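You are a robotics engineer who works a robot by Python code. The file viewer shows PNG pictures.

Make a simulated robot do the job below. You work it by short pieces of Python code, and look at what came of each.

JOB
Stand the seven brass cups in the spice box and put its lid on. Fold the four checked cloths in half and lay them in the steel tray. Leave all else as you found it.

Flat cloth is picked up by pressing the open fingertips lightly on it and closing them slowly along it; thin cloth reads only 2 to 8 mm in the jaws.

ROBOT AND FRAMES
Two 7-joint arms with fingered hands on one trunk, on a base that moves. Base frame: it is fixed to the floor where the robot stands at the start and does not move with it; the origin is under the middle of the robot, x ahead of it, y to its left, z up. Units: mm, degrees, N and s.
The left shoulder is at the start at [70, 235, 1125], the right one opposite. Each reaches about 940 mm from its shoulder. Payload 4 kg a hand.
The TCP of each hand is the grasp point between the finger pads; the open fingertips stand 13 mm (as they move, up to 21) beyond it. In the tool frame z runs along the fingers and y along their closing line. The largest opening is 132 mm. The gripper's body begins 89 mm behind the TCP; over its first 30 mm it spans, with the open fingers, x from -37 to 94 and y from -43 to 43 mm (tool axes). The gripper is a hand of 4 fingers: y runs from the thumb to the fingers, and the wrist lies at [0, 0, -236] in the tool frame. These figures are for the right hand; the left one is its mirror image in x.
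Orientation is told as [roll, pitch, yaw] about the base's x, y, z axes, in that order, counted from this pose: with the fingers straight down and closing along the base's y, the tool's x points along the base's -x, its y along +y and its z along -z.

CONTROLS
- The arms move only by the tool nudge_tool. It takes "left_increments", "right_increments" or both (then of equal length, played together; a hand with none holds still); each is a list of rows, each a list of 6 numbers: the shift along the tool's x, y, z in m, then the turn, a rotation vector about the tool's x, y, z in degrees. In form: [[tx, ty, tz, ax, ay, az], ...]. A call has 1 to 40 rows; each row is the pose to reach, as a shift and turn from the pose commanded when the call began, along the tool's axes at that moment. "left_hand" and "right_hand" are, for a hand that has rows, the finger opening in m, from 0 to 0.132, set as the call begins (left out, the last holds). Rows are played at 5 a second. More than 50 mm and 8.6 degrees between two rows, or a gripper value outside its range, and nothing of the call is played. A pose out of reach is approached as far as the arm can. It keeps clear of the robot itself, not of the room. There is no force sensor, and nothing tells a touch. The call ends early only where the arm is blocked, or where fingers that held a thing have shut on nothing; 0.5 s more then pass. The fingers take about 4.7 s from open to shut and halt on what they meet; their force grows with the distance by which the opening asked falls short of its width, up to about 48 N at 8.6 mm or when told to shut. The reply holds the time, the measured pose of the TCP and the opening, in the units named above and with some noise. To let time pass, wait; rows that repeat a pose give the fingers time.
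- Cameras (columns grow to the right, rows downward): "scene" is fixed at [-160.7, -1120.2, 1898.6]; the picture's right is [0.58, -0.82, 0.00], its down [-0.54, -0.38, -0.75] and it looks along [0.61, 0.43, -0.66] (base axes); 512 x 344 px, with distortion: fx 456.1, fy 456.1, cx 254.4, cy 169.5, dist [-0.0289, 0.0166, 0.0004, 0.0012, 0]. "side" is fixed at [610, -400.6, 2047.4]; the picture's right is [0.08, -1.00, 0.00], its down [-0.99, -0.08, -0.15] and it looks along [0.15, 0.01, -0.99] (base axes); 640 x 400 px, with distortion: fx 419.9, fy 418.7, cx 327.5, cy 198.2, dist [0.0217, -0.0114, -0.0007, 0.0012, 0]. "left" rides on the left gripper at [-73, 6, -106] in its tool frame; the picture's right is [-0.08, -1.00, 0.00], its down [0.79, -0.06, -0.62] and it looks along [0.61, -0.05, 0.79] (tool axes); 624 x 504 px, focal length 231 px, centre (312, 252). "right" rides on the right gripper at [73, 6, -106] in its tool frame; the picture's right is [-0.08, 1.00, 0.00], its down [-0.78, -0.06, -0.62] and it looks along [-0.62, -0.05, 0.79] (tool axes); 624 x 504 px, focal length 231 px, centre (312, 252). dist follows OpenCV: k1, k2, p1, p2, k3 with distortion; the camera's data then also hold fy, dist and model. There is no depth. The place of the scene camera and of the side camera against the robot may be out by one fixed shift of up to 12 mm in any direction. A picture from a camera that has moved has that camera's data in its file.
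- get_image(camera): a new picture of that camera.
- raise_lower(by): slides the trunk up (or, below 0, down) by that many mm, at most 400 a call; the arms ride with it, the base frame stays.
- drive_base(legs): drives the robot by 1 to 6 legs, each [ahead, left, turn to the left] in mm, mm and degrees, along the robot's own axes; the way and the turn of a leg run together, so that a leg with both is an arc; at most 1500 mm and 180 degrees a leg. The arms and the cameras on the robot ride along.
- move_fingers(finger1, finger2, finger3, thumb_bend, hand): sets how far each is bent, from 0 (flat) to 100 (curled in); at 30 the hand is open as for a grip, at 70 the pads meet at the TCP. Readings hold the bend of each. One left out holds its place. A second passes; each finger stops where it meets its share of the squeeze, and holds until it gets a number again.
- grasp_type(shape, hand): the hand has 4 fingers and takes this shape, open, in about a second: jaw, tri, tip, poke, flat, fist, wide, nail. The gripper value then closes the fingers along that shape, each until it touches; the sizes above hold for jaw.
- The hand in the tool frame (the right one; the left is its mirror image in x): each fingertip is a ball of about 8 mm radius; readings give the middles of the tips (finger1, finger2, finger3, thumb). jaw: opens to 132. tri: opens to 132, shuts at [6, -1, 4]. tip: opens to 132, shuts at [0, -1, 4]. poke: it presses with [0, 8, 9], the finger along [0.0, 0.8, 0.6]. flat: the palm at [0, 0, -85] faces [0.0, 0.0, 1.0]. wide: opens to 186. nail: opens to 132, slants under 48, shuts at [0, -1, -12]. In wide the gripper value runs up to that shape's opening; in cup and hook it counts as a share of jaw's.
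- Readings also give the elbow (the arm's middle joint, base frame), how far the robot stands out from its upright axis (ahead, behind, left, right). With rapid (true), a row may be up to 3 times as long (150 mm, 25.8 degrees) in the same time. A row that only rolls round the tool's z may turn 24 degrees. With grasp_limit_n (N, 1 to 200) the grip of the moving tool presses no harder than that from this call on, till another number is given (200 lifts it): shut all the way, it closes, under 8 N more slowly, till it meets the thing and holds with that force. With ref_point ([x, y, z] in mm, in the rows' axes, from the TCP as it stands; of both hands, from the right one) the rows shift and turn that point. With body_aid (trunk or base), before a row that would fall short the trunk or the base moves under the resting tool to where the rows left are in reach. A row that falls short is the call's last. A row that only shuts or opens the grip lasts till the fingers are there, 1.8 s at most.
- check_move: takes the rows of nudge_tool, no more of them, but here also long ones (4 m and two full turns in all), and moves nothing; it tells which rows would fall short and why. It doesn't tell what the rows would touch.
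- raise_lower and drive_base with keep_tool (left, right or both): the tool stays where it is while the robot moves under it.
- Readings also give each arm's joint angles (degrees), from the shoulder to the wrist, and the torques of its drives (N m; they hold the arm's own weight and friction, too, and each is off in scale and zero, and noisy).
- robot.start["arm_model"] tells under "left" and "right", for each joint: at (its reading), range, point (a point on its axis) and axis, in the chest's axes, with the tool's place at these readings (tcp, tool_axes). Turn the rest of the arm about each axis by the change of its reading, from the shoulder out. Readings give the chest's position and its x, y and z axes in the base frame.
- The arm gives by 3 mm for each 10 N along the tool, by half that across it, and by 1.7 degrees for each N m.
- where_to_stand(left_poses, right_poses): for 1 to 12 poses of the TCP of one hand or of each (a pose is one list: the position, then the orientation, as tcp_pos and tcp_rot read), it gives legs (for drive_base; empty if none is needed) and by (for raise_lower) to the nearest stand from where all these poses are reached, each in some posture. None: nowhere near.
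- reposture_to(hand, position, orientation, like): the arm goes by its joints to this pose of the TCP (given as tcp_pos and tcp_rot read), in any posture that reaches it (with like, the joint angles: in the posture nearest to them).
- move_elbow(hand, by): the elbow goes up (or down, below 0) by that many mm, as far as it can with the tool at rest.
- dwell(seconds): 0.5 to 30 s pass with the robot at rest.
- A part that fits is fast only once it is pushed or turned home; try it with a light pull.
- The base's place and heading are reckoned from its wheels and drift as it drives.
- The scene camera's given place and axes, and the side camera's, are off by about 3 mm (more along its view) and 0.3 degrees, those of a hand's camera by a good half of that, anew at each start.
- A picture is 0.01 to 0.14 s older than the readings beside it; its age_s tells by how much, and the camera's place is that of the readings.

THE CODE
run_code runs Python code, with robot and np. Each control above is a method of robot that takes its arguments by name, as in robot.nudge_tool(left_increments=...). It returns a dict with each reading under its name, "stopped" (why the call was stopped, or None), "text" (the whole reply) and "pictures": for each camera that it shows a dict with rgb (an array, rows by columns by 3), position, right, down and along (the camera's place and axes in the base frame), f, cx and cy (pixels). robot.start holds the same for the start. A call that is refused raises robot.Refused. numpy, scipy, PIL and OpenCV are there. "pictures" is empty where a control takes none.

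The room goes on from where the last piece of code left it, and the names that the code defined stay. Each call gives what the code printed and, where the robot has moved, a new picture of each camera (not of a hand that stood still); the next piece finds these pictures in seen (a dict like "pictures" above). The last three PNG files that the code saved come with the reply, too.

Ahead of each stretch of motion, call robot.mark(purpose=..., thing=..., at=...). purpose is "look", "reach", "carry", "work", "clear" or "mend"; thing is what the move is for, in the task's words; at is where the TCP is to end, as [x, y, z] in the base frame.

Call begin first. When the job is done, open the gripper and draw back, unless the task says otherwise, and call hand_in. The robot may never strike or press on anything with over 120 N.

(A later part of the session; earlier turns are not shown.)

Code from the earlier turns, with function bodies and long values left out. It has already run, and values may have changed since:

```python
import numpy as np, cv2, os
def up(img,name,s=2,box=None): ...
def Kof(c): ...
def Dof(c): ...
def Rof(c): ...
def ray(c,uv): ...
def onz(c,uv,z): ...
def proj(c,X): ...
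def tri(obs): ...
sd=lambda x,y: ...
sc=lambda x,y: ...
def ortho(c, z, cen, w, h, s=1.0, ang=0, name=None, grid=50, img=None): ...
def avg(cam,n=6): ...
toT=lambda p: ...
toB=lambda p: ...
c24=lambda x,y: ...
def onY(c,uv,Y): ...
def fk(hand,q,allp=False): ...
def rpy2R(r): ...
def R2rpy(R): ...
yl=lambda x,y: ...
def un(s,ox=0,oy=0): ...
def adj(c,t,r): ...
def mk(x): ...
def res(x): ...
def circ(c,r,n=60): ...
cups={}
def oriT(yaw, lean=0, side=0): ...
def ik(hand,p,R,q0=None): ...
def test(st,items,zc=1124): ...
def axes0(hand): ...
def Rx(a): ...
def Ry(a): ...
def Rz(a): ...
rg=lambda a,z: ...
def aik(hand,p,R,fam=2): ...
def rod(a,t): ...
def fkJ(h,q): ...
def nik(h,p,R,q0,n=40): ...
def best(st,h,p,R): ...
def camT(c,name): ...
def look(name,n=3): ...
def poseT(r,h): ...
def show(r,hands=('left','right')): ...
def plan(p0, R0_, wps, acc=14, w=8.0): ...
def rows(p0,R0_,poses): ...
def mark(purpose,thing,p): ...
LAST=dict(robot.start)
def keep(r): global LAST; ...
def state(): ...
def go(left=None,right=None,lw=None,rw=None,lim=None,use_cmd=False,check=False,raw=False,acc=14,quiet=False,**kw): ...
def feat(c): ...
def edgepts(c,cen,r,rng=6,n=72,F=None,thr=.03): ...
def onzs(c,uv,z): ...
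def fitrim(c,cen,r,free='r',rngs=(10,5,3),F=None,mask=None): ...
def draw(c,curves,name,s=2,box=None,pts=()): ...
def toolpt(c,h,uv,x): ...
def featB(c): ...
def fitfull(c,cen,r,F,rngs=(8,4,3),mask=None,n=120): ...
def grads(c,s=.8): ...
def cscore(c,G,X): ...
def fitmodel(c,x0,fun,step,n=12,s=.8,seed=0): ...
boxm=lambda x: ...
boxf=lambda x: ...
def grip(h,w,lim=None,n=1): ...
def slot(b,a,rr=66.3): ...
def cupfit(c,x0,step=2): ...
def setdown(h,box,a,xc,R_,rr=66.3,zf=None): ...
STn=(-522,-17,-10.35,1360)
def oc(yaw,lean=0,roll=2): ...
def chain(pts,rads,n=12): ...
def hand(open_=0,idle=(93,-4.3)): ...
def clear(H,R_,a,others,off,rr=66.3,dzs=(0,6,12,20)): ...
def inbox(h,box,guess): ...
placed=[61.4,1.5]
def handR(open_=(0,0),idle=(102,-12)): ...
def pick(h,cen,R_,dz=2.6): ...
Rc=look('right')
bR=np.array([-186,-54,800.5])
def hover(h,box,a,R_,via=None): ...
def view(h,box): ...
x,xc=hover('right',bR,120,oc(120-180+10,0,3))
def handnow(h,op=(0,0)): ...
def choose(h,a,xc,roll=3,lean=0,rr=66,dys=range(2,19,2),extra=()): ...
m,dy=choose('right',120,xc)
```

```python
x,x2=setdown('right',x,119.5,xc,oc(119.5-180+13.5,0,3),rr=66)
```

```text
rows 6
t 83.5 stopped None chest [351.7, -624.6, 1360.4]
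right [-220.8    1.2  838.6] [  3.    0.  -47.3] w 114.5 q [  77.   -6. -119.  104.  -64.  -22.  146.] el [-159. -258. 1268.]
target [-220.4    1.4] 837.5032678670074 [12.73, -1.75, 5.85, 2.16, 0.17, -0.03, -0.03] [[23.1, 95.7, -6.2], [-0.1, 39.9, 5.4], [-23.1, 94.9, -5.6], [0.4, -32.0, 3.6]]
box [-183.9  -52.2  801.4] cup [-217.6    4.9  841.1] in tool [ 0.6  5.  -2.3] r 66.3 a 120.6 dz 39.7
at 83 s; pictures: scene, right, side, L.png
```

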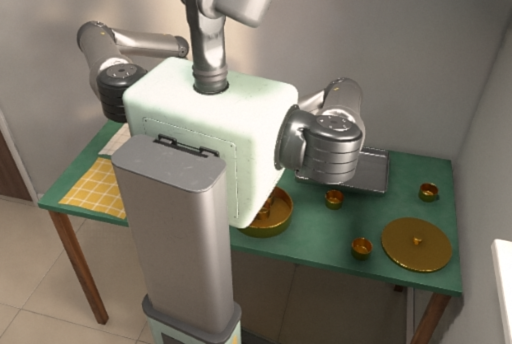

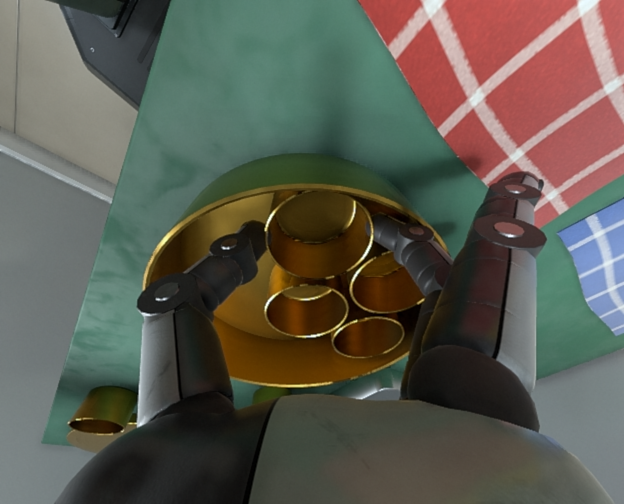

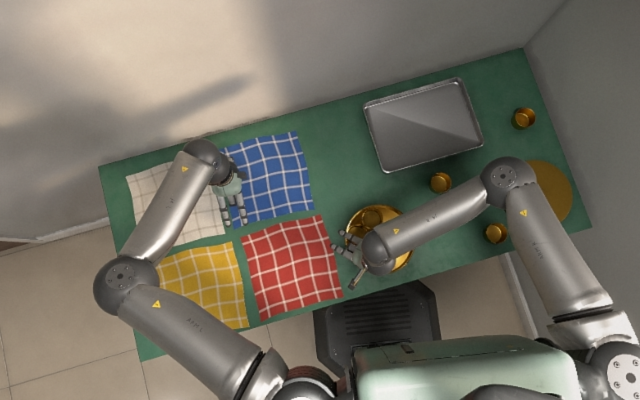

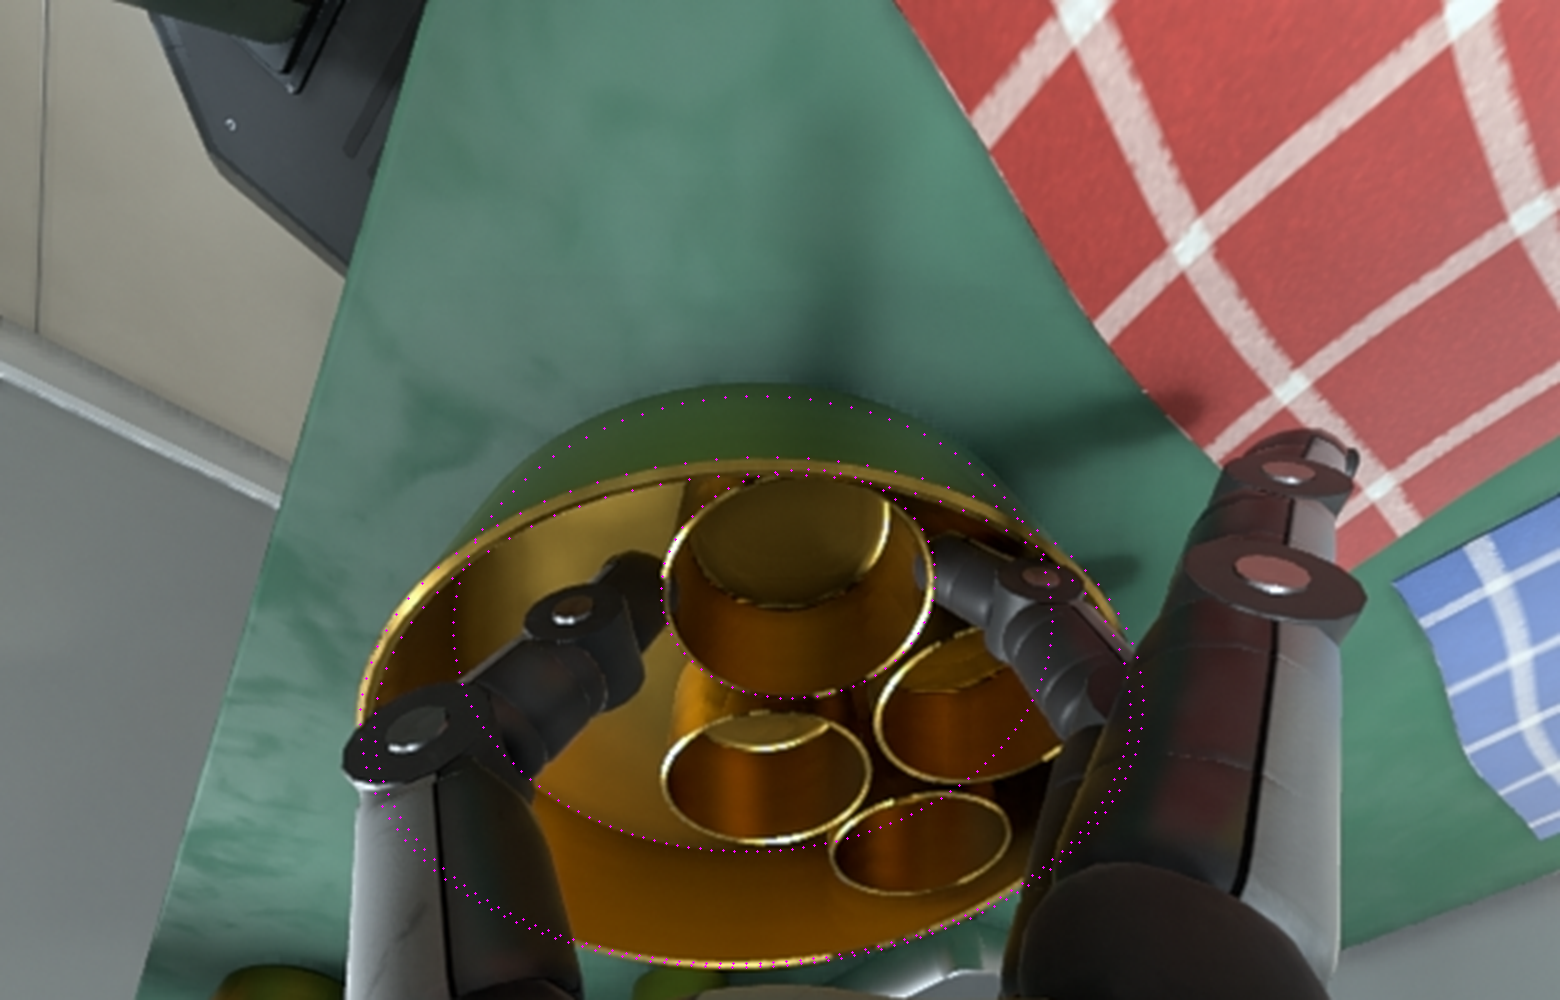

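```python
mark('clear','brass cup',[*state()['right'][0][:2],880])
r=keep(robot.move_fingers(finger1=0,finger2=48.5,finger3=0,thumb_bend=51,hand='right'));print(LAST['right_bend'],LAST['right_fingertips'])
x,x2=inbox('right',x,x2)
```

```text
[15.0, 49.0, 11.0, 52.0] [[23.2, 87.7, -0.8], [0.0, 42.0, 6.2], [-22.8, 92.1, -2.6], [0.5, -40.5, 3.9]]
box [-185.   -52.3  800.8] cup [-219.     6.9  841.6] in tool [ 2.5  4.6 -3. ] r 68.2 a 119.8 dz 40.8
at 85 s; pictures: scene, side, L.png
```

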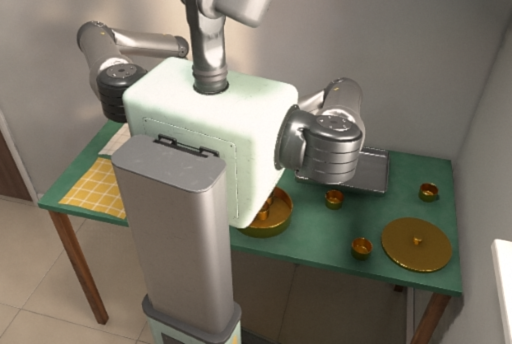

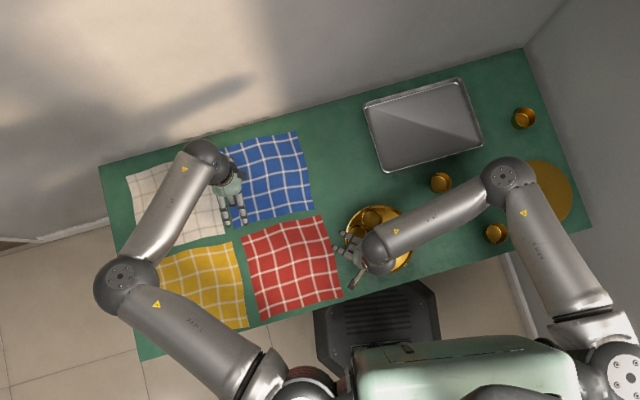

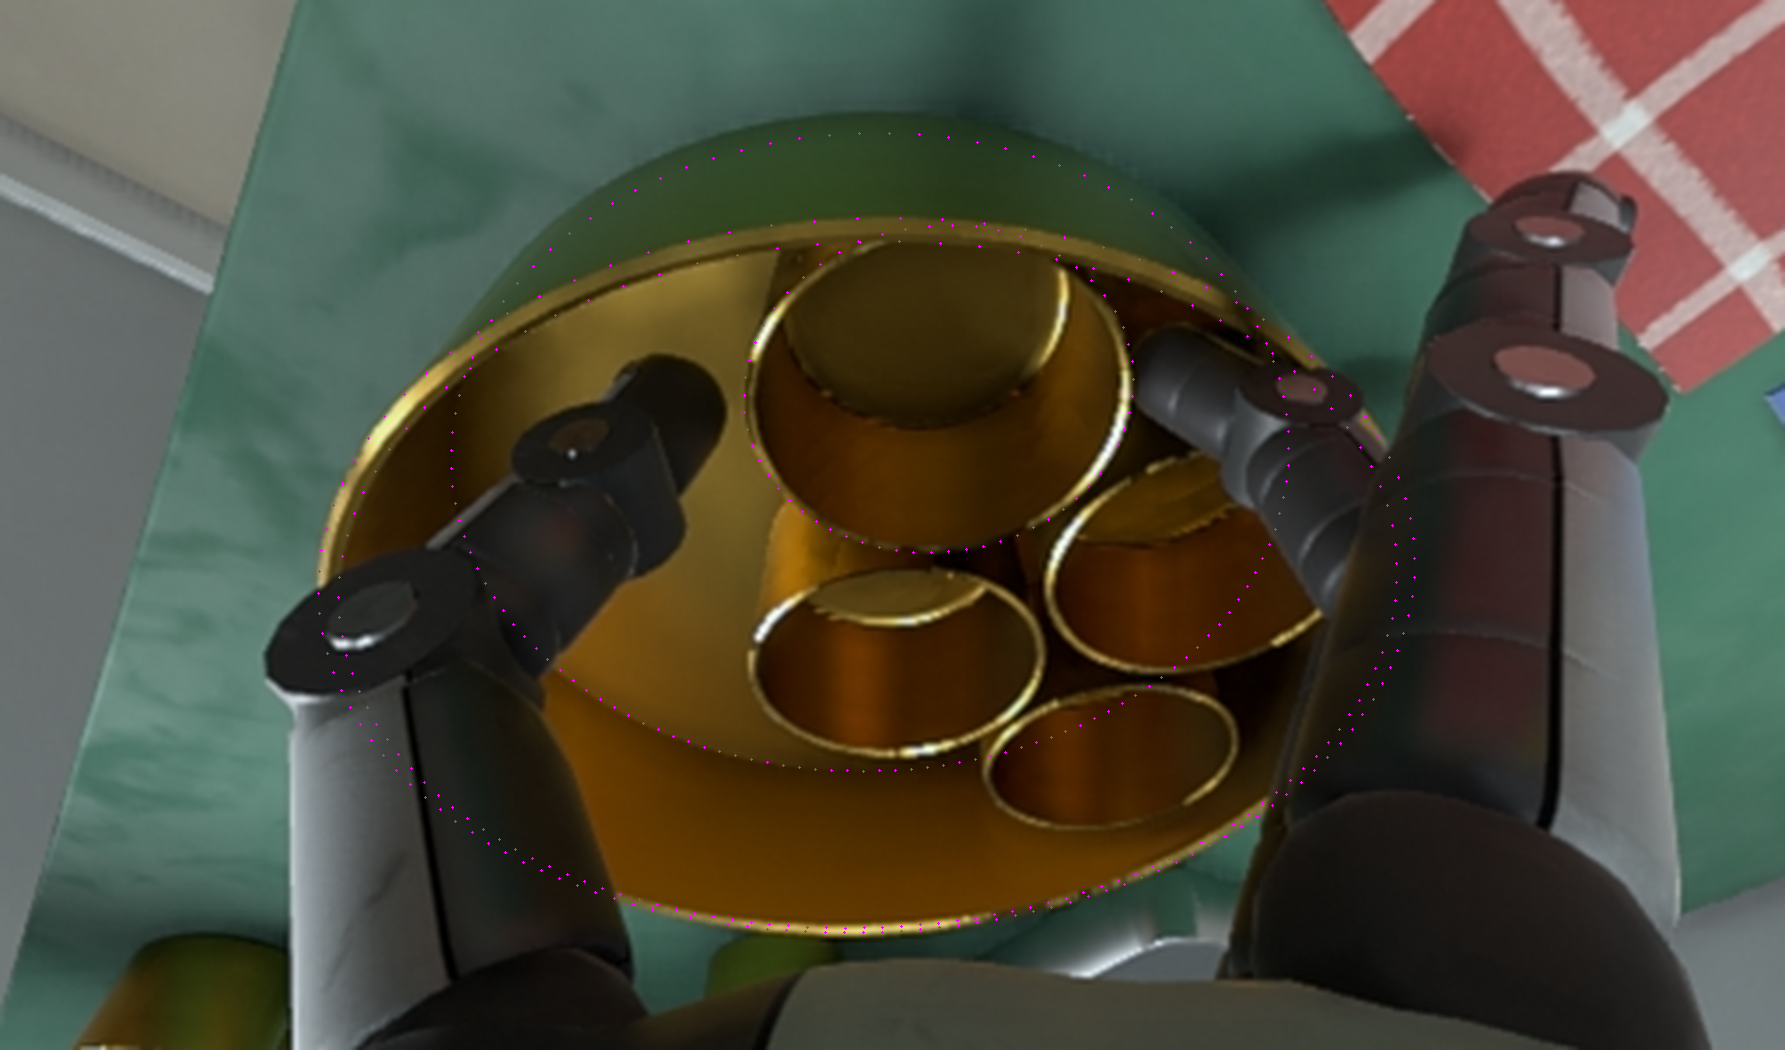

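```python
placed=[61.4,1.5,119.8];bR=np.array([-184.6,-52.4,800.7])
pF=np.array([-262.2,-380,836.4]);p,R=state()['right']
w=[([*p[:2],853],None,12,5),([*p[:2],885],None,25,22),([*pF[:2],870],oc(0,0,3),42)]
go(right=w+[([*pF[:2],833],None,15),([*pF[:2],897],None,15)],check=True)
mark('reach','brass cup',[*pF[:2],833])
r=go(right=w)
Rc=look('right');cen,r_,E,e=fitrim(Rc,pF,30.1,'z');print(cen,r_,e,LAST['right_bend']);draw(Rc,[circ(cen,r_)],'R.png',2,None,[E])
```

```text
21 every row is in reach
right fingertips at the last pose, as now bent (base frame): [[667.0, -805.0, 903.0], [705.0, -839.0, 894.0], [709.0, -785.0, 905.0], [734.0, -916.0, 892.0]]
rows 15
t 88.2 stopped None chest [351.6, -627.0, 1360.6]
right [-260.9 -381.6  870.6] [3.  0.2 0.1] w 135.3 q [  84.   69. -123.  126.  -56.  -21.   39.] el [-407. -596. 1328.]
[-262.3 -379.   838.6] 30.1 0.21847327668981364 [0.0, 48.0, 5.0, 51.0]
at 88 s; pictures: scene, right, side, R.png
```

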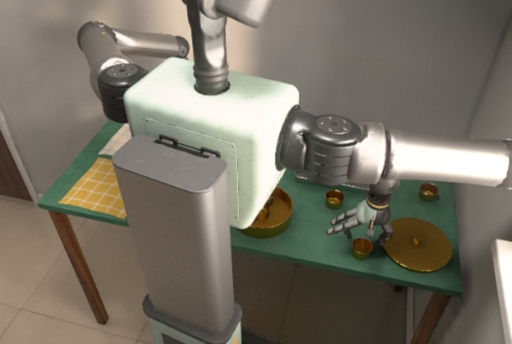

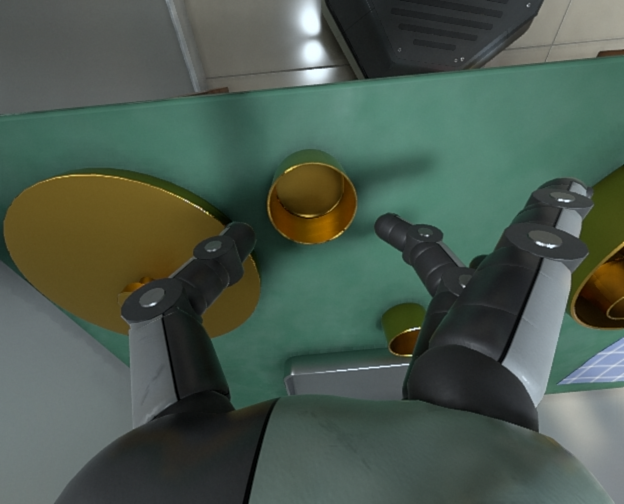

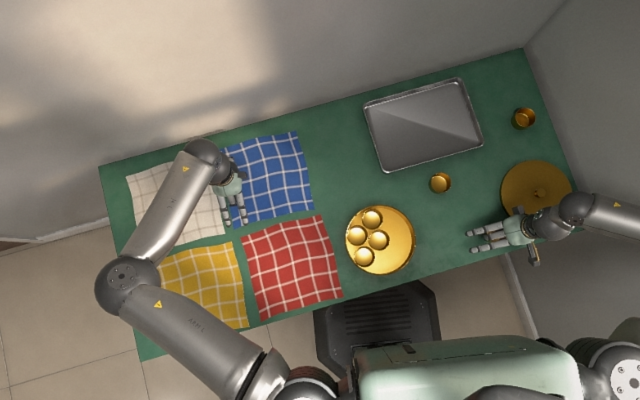

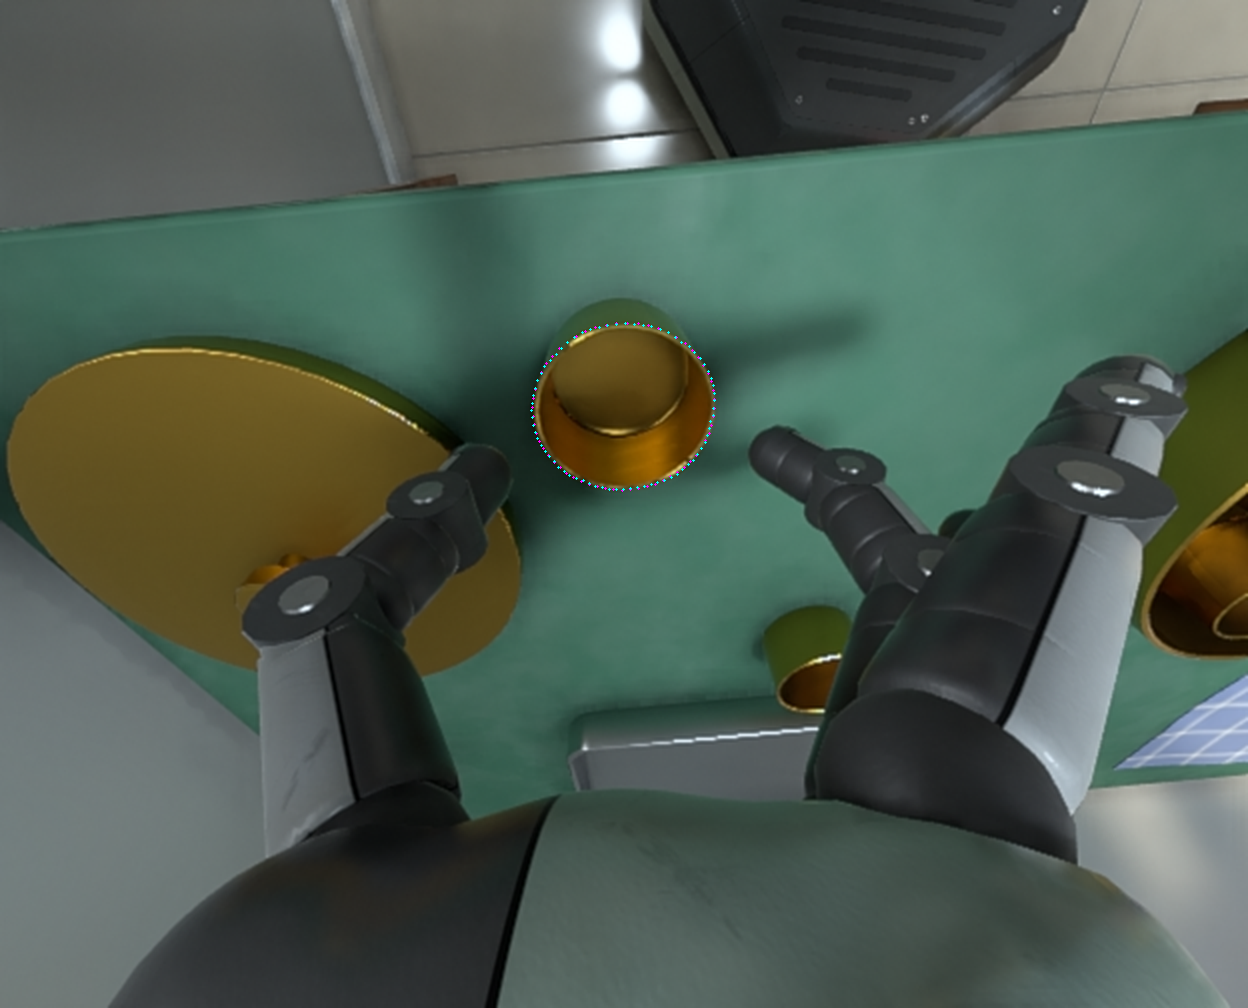

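```python
def pick(h,cen,R_,dz=2.8,yo=3):
    t=np.array([cen[0],cen[1],cen[2]-dz])-R_@[0,0,4]*[1,1,0]+R_@[0,yo,0]*[1,1,0]
    r=go(**{h:[(t,R_,16)],h[0]+'w':75},lim=8)
    c=look(h);cen2,r_,E,e=fitrim(c,cen,30.1,'z');p,R=state()[h];o=R.T@(cen2-p);print(cen2,'in tool',o,LAST[h+'_fingertips'])
    if abs(o[0])>3 or abs(o[1]+yo)>4 or not -5.5<o[2]<-1.0: print('off');return False
    keep(robot.move_fingers(finger1=0,finger2=62,finger3=0,thumb_bend=54,hand=h));T=np.array(LAST[h+'_fingertips']);print(LAST['time_s'],LAST[h+'_bend'],T.tolist(),'gap',T[1,1]-T[3,1]-16)
    return T[1,1]-T[3,1]-16<56.3
def view(h,box):
    c=look(h);p,R=state()[h];x,sc_=fitmodel(c,box,boxf,[4,4,3],n=4);print('box',x,sc_);T=np.array(LAST[h+'_fingertips'])
    xc=cupfit(c,p+R@[0,(T[1,1]+T[3,1])/2+.5,-2.5],2.5);print('cup',xc,R.T@(xc-p));cv=boxf(x)+[circ(xc,30)]
    for b in placed: cv.append(circ([*slot(x,b,66.5),x[2]+40],30))
    draw(c,cv,'L.png',3,(40,100,600,420));return x,xc
ok=pick('right',[-262,-379,837],oc(0,0,3));print(ok)
if ok:
    x,xc=hover('right',bR,178.5,oc(178.5-180+10,0,3));print(choose('right',178.5,xc,dys=(6,8,10,12,14)))
```

```text
rows 4
t 89.4 stopped None chest [351.5, -627.0, 1360.6]
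right [-262.1 -376.2  833.5] [3.  0.2 0.1] w 74.2 q [  78.   66. -124.  121.  -50.  -24.   37.] el [-392. -589. 1310.]
[-262.  -378.3  836.5] in tool [-0.1 -2.  -3.1] [[22.8, 102.7, -12.0], [0.9, 45.3, 5.1], [-22.2, 102.2, -11.3], [0.0, -46.7, 3.3]]
90.7 [0.0, 53.0, 1.0, 54.0] [[22.8, 104.4, -14.0], [-0.2, 37.1, 7.6], [-22.2, 102.2, -11.3], [0.1, -36.2, 4.4]] gap 57.30000000000001
False
at 91 s; pictures: scene, right, side
```

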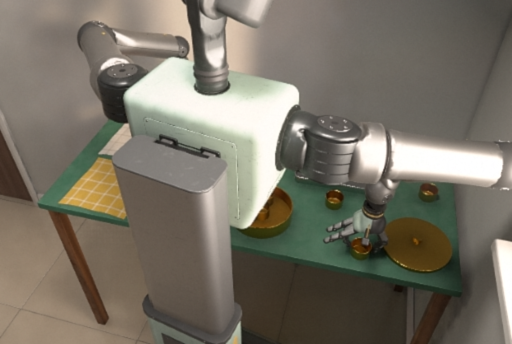

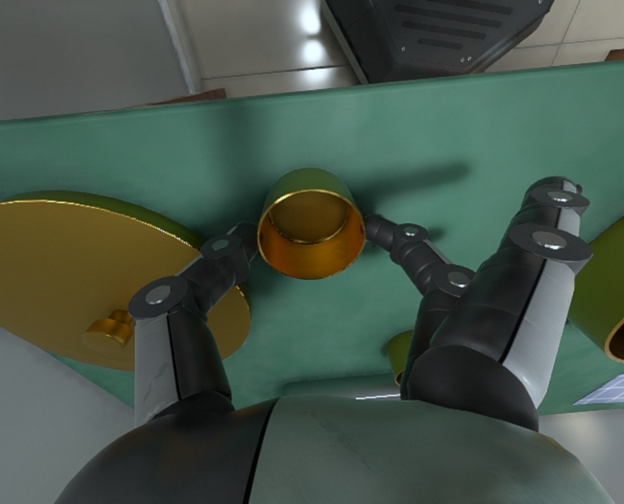

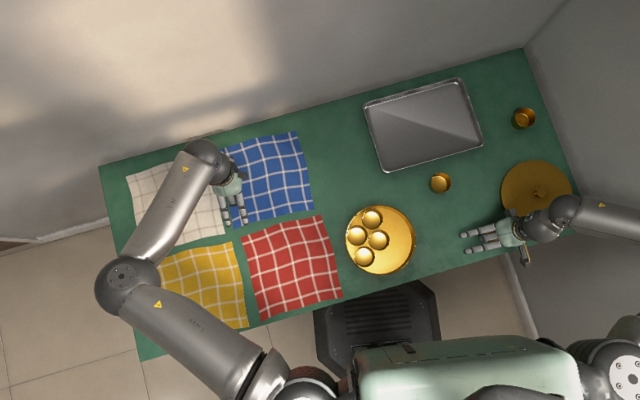

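```python
Rc=look('right');up(Rc['rgb'],'R.png',7,(190,150,450,310))
```

```text
at 91 s; pictures: R.png
```

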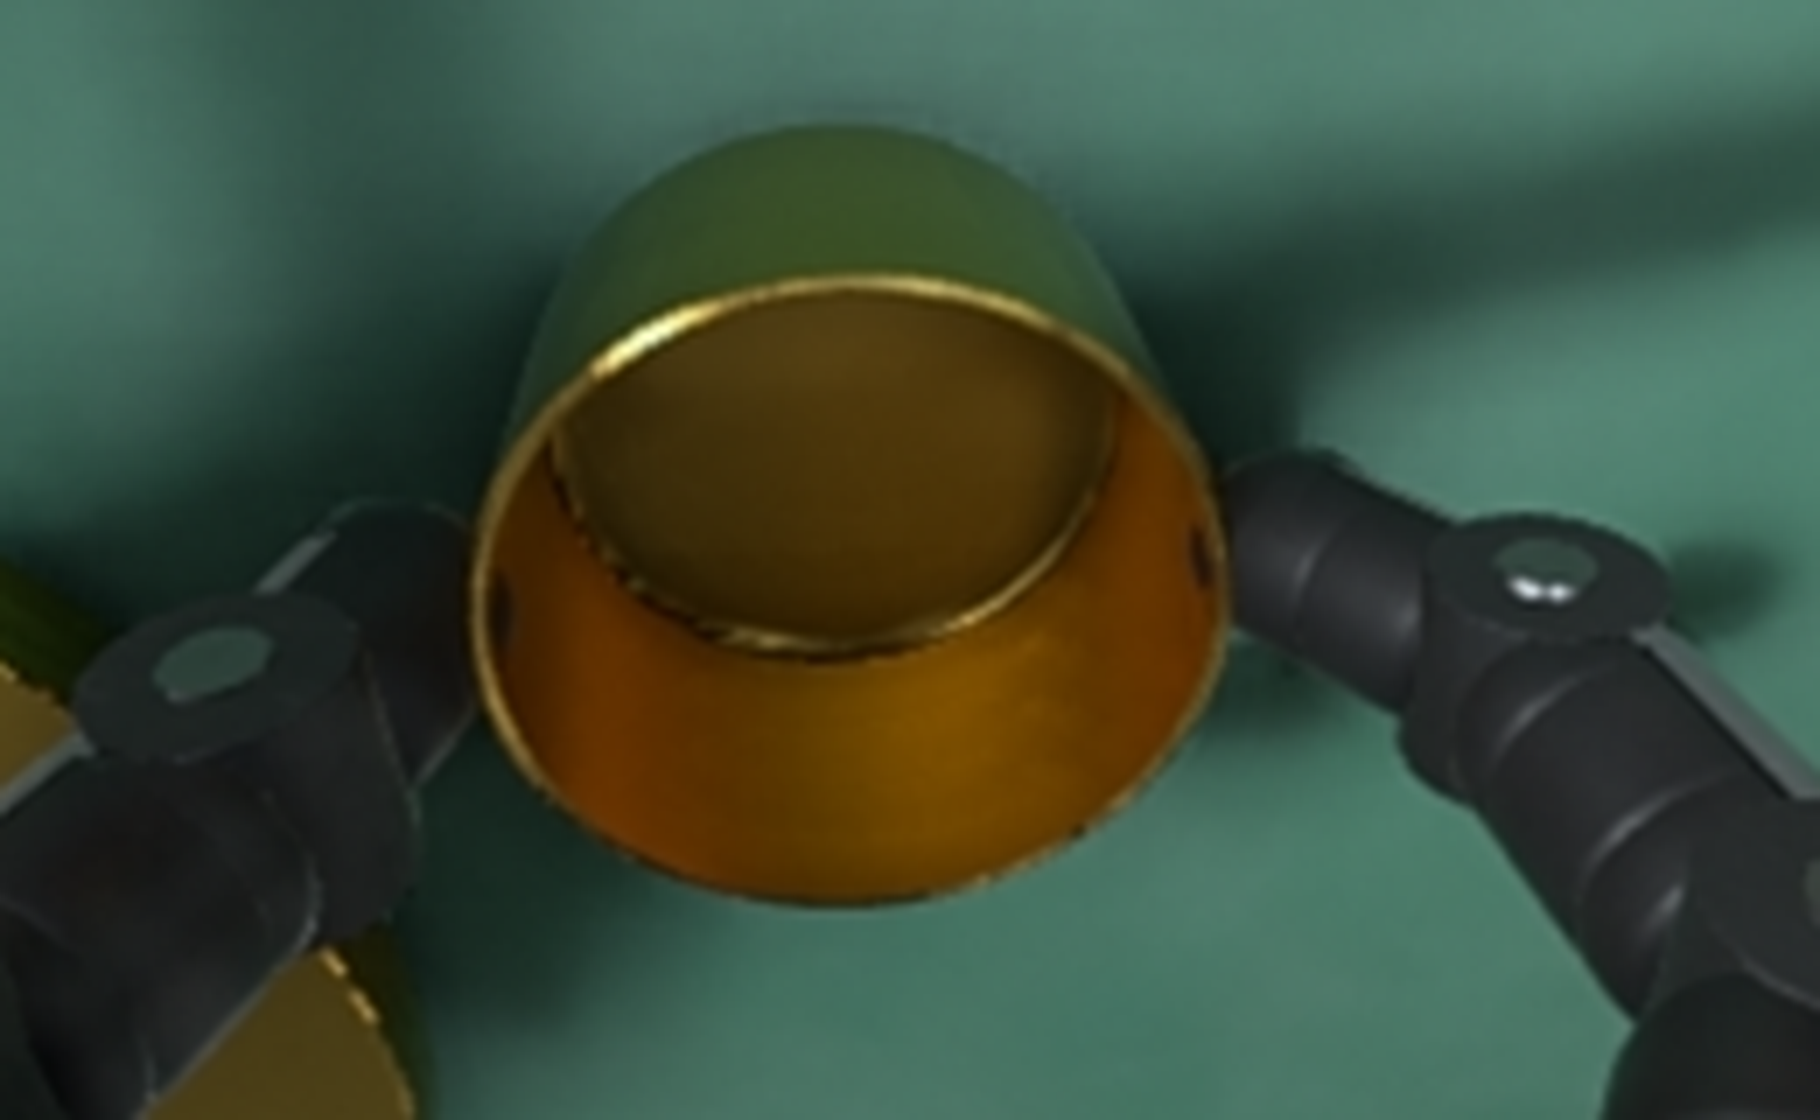

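```python
def lift(h,d=22):
    c=look(h);p,R=state()[h];T=np.array(LAST[h+'_fingertips']);g=np.array([0,(T[1,1]+T[3,1])/2,-3]);o0=R.T@(cupfit(c,p+R@g,2.5)-p)
    r=go(**{h:[(p+[0,0,d],None,14)]},quiet=True)
    c=look(h);p,R=state()[h];o1=R.T@(cupfit(c,p+R@o0,2)-p);T=np.array(LAST[h+'_fingertips']);cen,r_,E,e=fitrim(c,p+R@o0,30.1,'z',rngs=(5,3))
    print('before',o0,'after',o1,R.T@(cen-p),len(E),round(e,2),LAST[h+'_bend'],'gap',round(T[1,1]-T[3,1]-16,1))
    return np.linalg.norm(o1-o0)<2 and e<.6 and len(E)>35
mark('carry','brass cup',[*slot(bR,178,66),837])
ok=lift('right');print(ok)
if ok:
    x,xc=hover('right',bR,178.5,oc(178.5-180+10,0,3));print(choose('right',178.5,xc,dys=(6,8,10,12,14)))
```

```text
before [-1.   0.8 -2.2] after [-0.5  2.5 -2.4] [-0.8  2.2 -0.7] 70 0.21 [0.0, 52.0, 1.0, 55.0] gap 55.9
True
rows 13
t 94.7 stopped None chest [351.6, -625.1, 1360.9]
right [-249.3  -50.7  886.3] [2.7 0.  8.3] w 126.7 q [  80.    4. -115.  120.  -69.  -22.   94.] el [-158. -318. 1289.]
[0.0, 52.0, 1.0, 55.0] [[22.8, 104.4, -14.0], [0.6, 37.3, 6.6], [-23.2, 102.2, -12.2], [-0.7, -34.6, 4.7]]
box [-185.   -53.9  799.8] 2.2711480076086024
cup [-248.6  -47.7  888.3] [-1.1  3.  -1.8]
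6 {'f2': (5.0, 2.6), 'th': (11.9, 35.4), 'i+': (26.7, 39.9), 'i-': (7.6, 15.9)}
8 {'f2': (3.9, 3.9), 'th': (13.3, 34.2), 'i+': (27.9, 41.8), 'i-': (9.0, 17.2)}
10 {'f2': (2.8, 5.2), 'th': (14.6, 33.0), 'i+': (29.0, 43.8), 'i-': (10.4, 18.6)}
12 {'f2': (1.8, 6.5), 'th': (16.0, 31.8), 'i+': (30.0, 45.7), 'i-': (11.8, 20.1)}
14 {'f2': (0.7, 7.9), 'th': (17.4, 30.6), 'i+': (31.1, 47.6), 'i-': (13.1, 21.6)}
(3.9, 8)
at 95 s; pictures: scene, right, side, L.png
```

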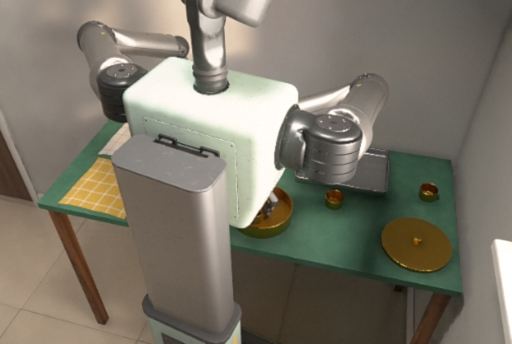

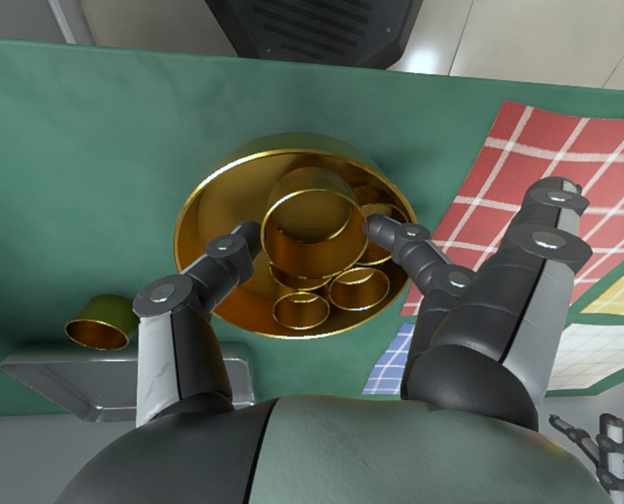

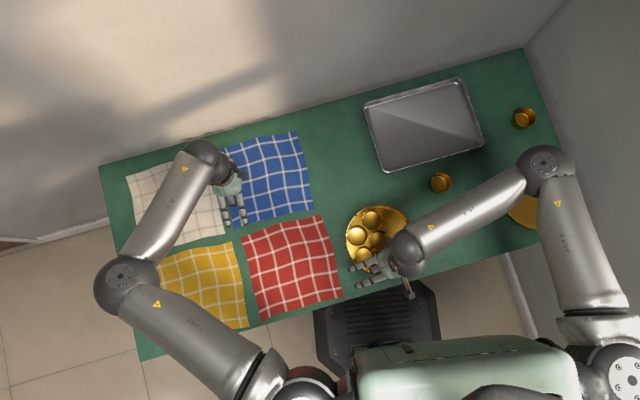

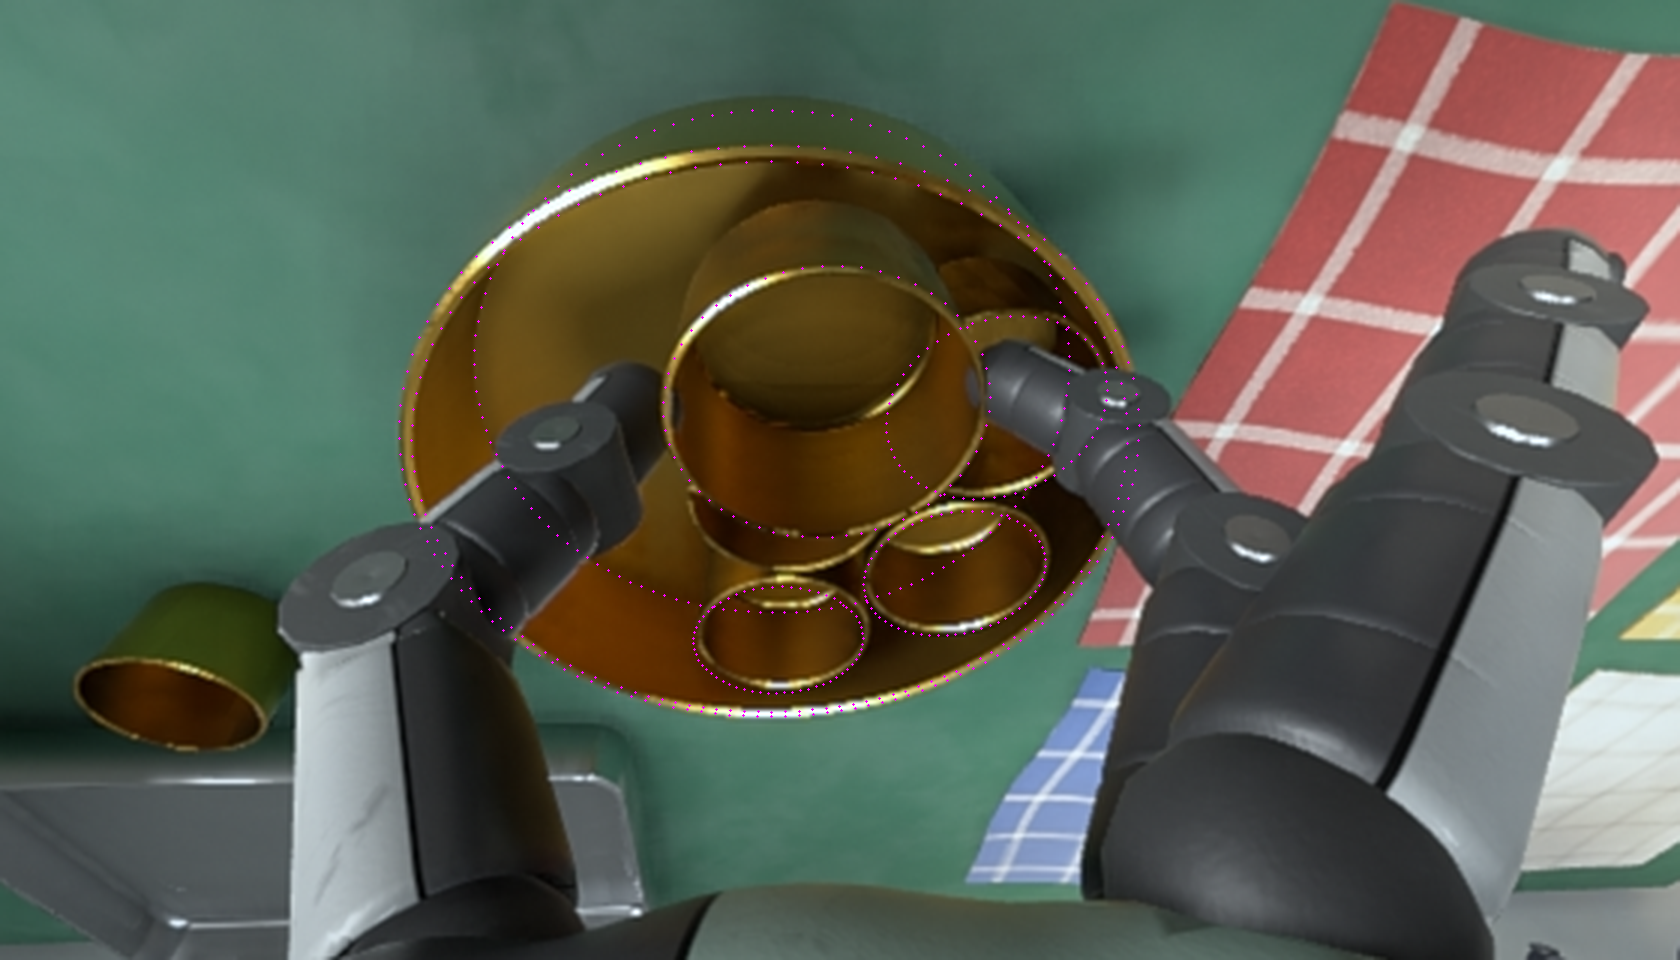

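```python
def setdown(h,box,a,xc,R_,rr=66.3,a0=None,dr=1.2):
    p,R=state()[h];off=R_@R.T@(xc-p);z=box[2]+40.4-off[2]-.2
    t1=slot(box,a if a0 is None else a0,rr-dr)-off[:2];t2=slot(box,a,rr)-off[:2]
    r=go(**{h:[([*t1,max(z+44,p[2]-6)],R_,12,4),([*t1,z+14],R_,16,6),([*t2,z],R_,8)]});print('target',t2,z,LAST[h+'_joint torques'],LAST[h+'_fingertips'])
    return inbox(h,box,state()[h][0]+off)
def release(h,x,x2,f=3,t=5):
    b=LAST[h+'_bend'];mark('clear','brass cup',[*state()[h][0][:2],880])
    keep(robot.move_fingers(finger1=0,finger2=b[1]-f,finger3=0,thumb_bend=b[3]-t,hand=h));print(LAST[h+'_bend'],LAST[h+'_fingertips'])
    return inbox(h,x,x2)
x,x2=setdown('right',x,176.4,xc,oc(176.4-180+9,0,3),rr=66.2,a0=178.7)
if (x2-x)[2]<41.8: x,x2=release('right',x,x2)
```

```text
rows 6
t 96.2 stopped None chest [351.6, -624.8, 1360.9]
right [-251.9  -52.   838.5] [2.9 0.1 5.5] w 126.7 q [  75.    5. -119.  114.  -65.  -26.   91.] el [-168. -320. 1254.]
target [-251.9  -52.8] 838.020119201157 [12.51, -1.66, 5.47, 2.61, 0.26, 0.08, -0.04] [[23.0, 103.8, -13.2], [0.6, 37.3, 6.6], [-23.2, 102.2, -12.2], [-0.7, -34.6, 4.7]]
box [-185.5  -52.8  800. ] cup [-251.   -49.5  840.1] in tool [-1.1  2.5 -1.5] r 65.7 a 177.1 dz 40.1
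[0.0, 49.0, 1.0, 50.0] [[23.0, 103.8, -13.2], [-0.5, 41.5, 4.8], [-23.2, 102.2, -12.2], [0.5, -43.7, 3.2]]
box [-185.1  -53.4  800.3] cup [-251.2  -49.6  840.5] in tool [-0.8  2.9 -2.2] r 66.2 a 176.7 dz 40.2
at 97 s; pictures: scene, right, side, L.png
```

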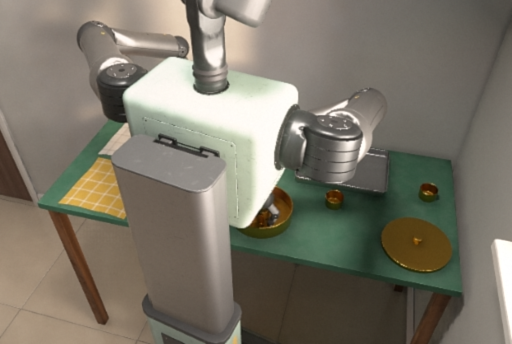

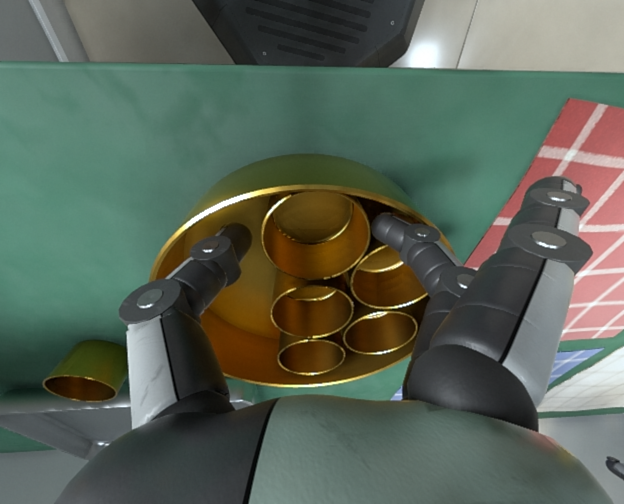

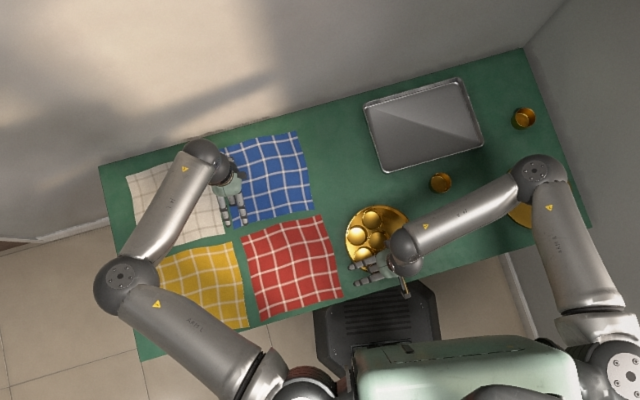

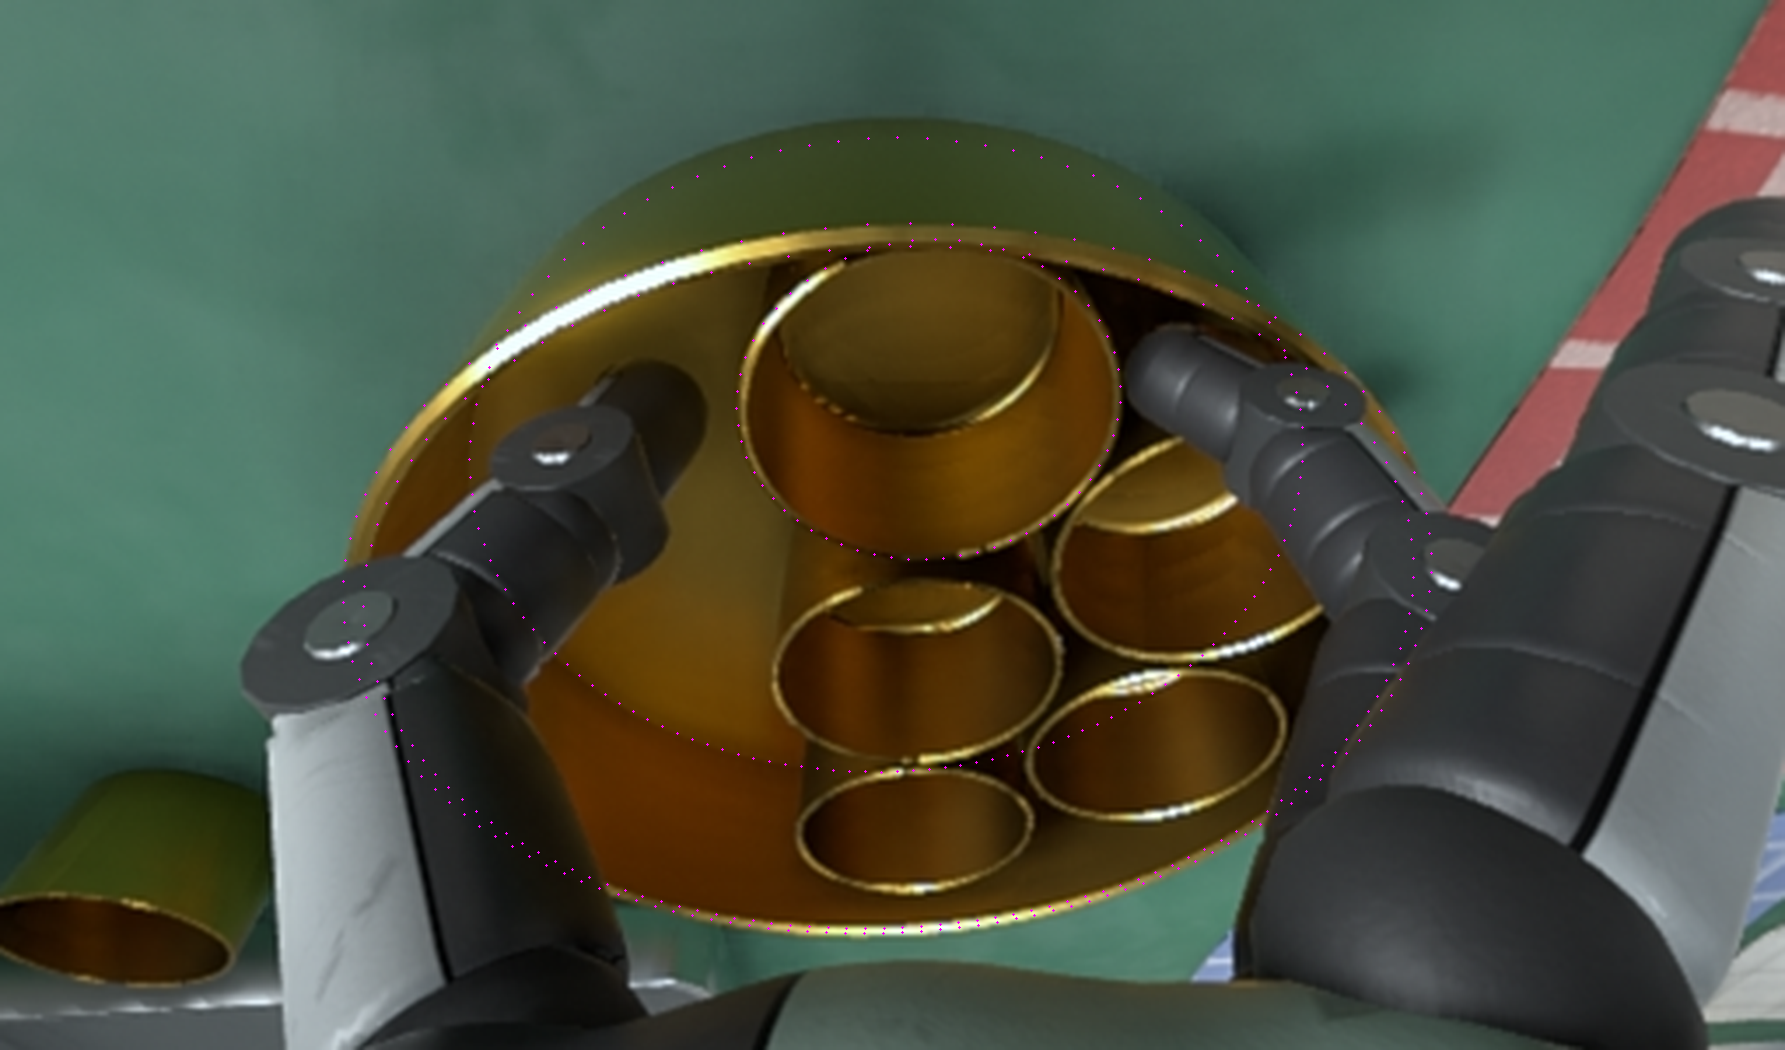

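```python
placed=[61.4,2,119.8,176.7];bR=np.array([-185.1,-53.4,800.2])
pG=cups['G']+[-9,-5,.5];p,R=state()['right']
for ln in(0,5,9):
    print(ln,best(STn,'right',[*pG[:2],833],oc(-20,ln,3)))
LN=8
w=[([*p[:2],853],None,12,5),([*p[:2],885],None,25,22),([*pG[:2],870],oc(-20,LN,3),42)]
r=go(right=w+[([*pG[:2],833],None,15)],check=True)
if 'every row is in reach' in r['text']:
    mark('reach','brass cup',[*pG[:2],833])
    r=go(right=w)
    Rc=look('right');cen,r_,E,e=fitrim(Rc,pG,30.1,'z');print(cen,r_,e,cupfit(Rc,cen),LAST['right_bend']);draw(Rc,[circ(cen,r_)],'R.png',2,None,[E])
```

```text
0 (-5.4, array([  72.,   20., -145.,   15.,  -40.,   50.,   37.]), array([-213., -415., 1235.]))
5 (5.7, array([  73.,   29., -116.,   26.,  -54.,   24.,   18.]), array([-227., -452., 1257.]))
9 (20.1, array([  74.,   37., -109.,   40.,  -51.,   13.,   20.]), array([-255., -491., 1268.]))
22 every row is in reach
right fingertips at the last pose, as now bent (base frame): [[1043.0, -852.0, 848.0], [1069.0, -913.0, 830.0], [1089.0, -854.0, 853.0], [1071.0, -998.0, 827.0]]
rows 20
t 102.1 stopped None chest [352.8, -627.0, 1361.1]
right [  40.2 -575.4  869.7] [  3.1  -7.9 -20.1] w 134.3 q [  84.   41. -122.   52.  -49.   16.   30.] el [-258. -513. 1315.]
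[  41.3 -574.9  836.8] 30.1 0.279101554184189 [  41.6 -574.4  836.4] [0.0, 49.0, 1.0, 50.0]
at 102 s; pictures: scene, right, side, R.png
```

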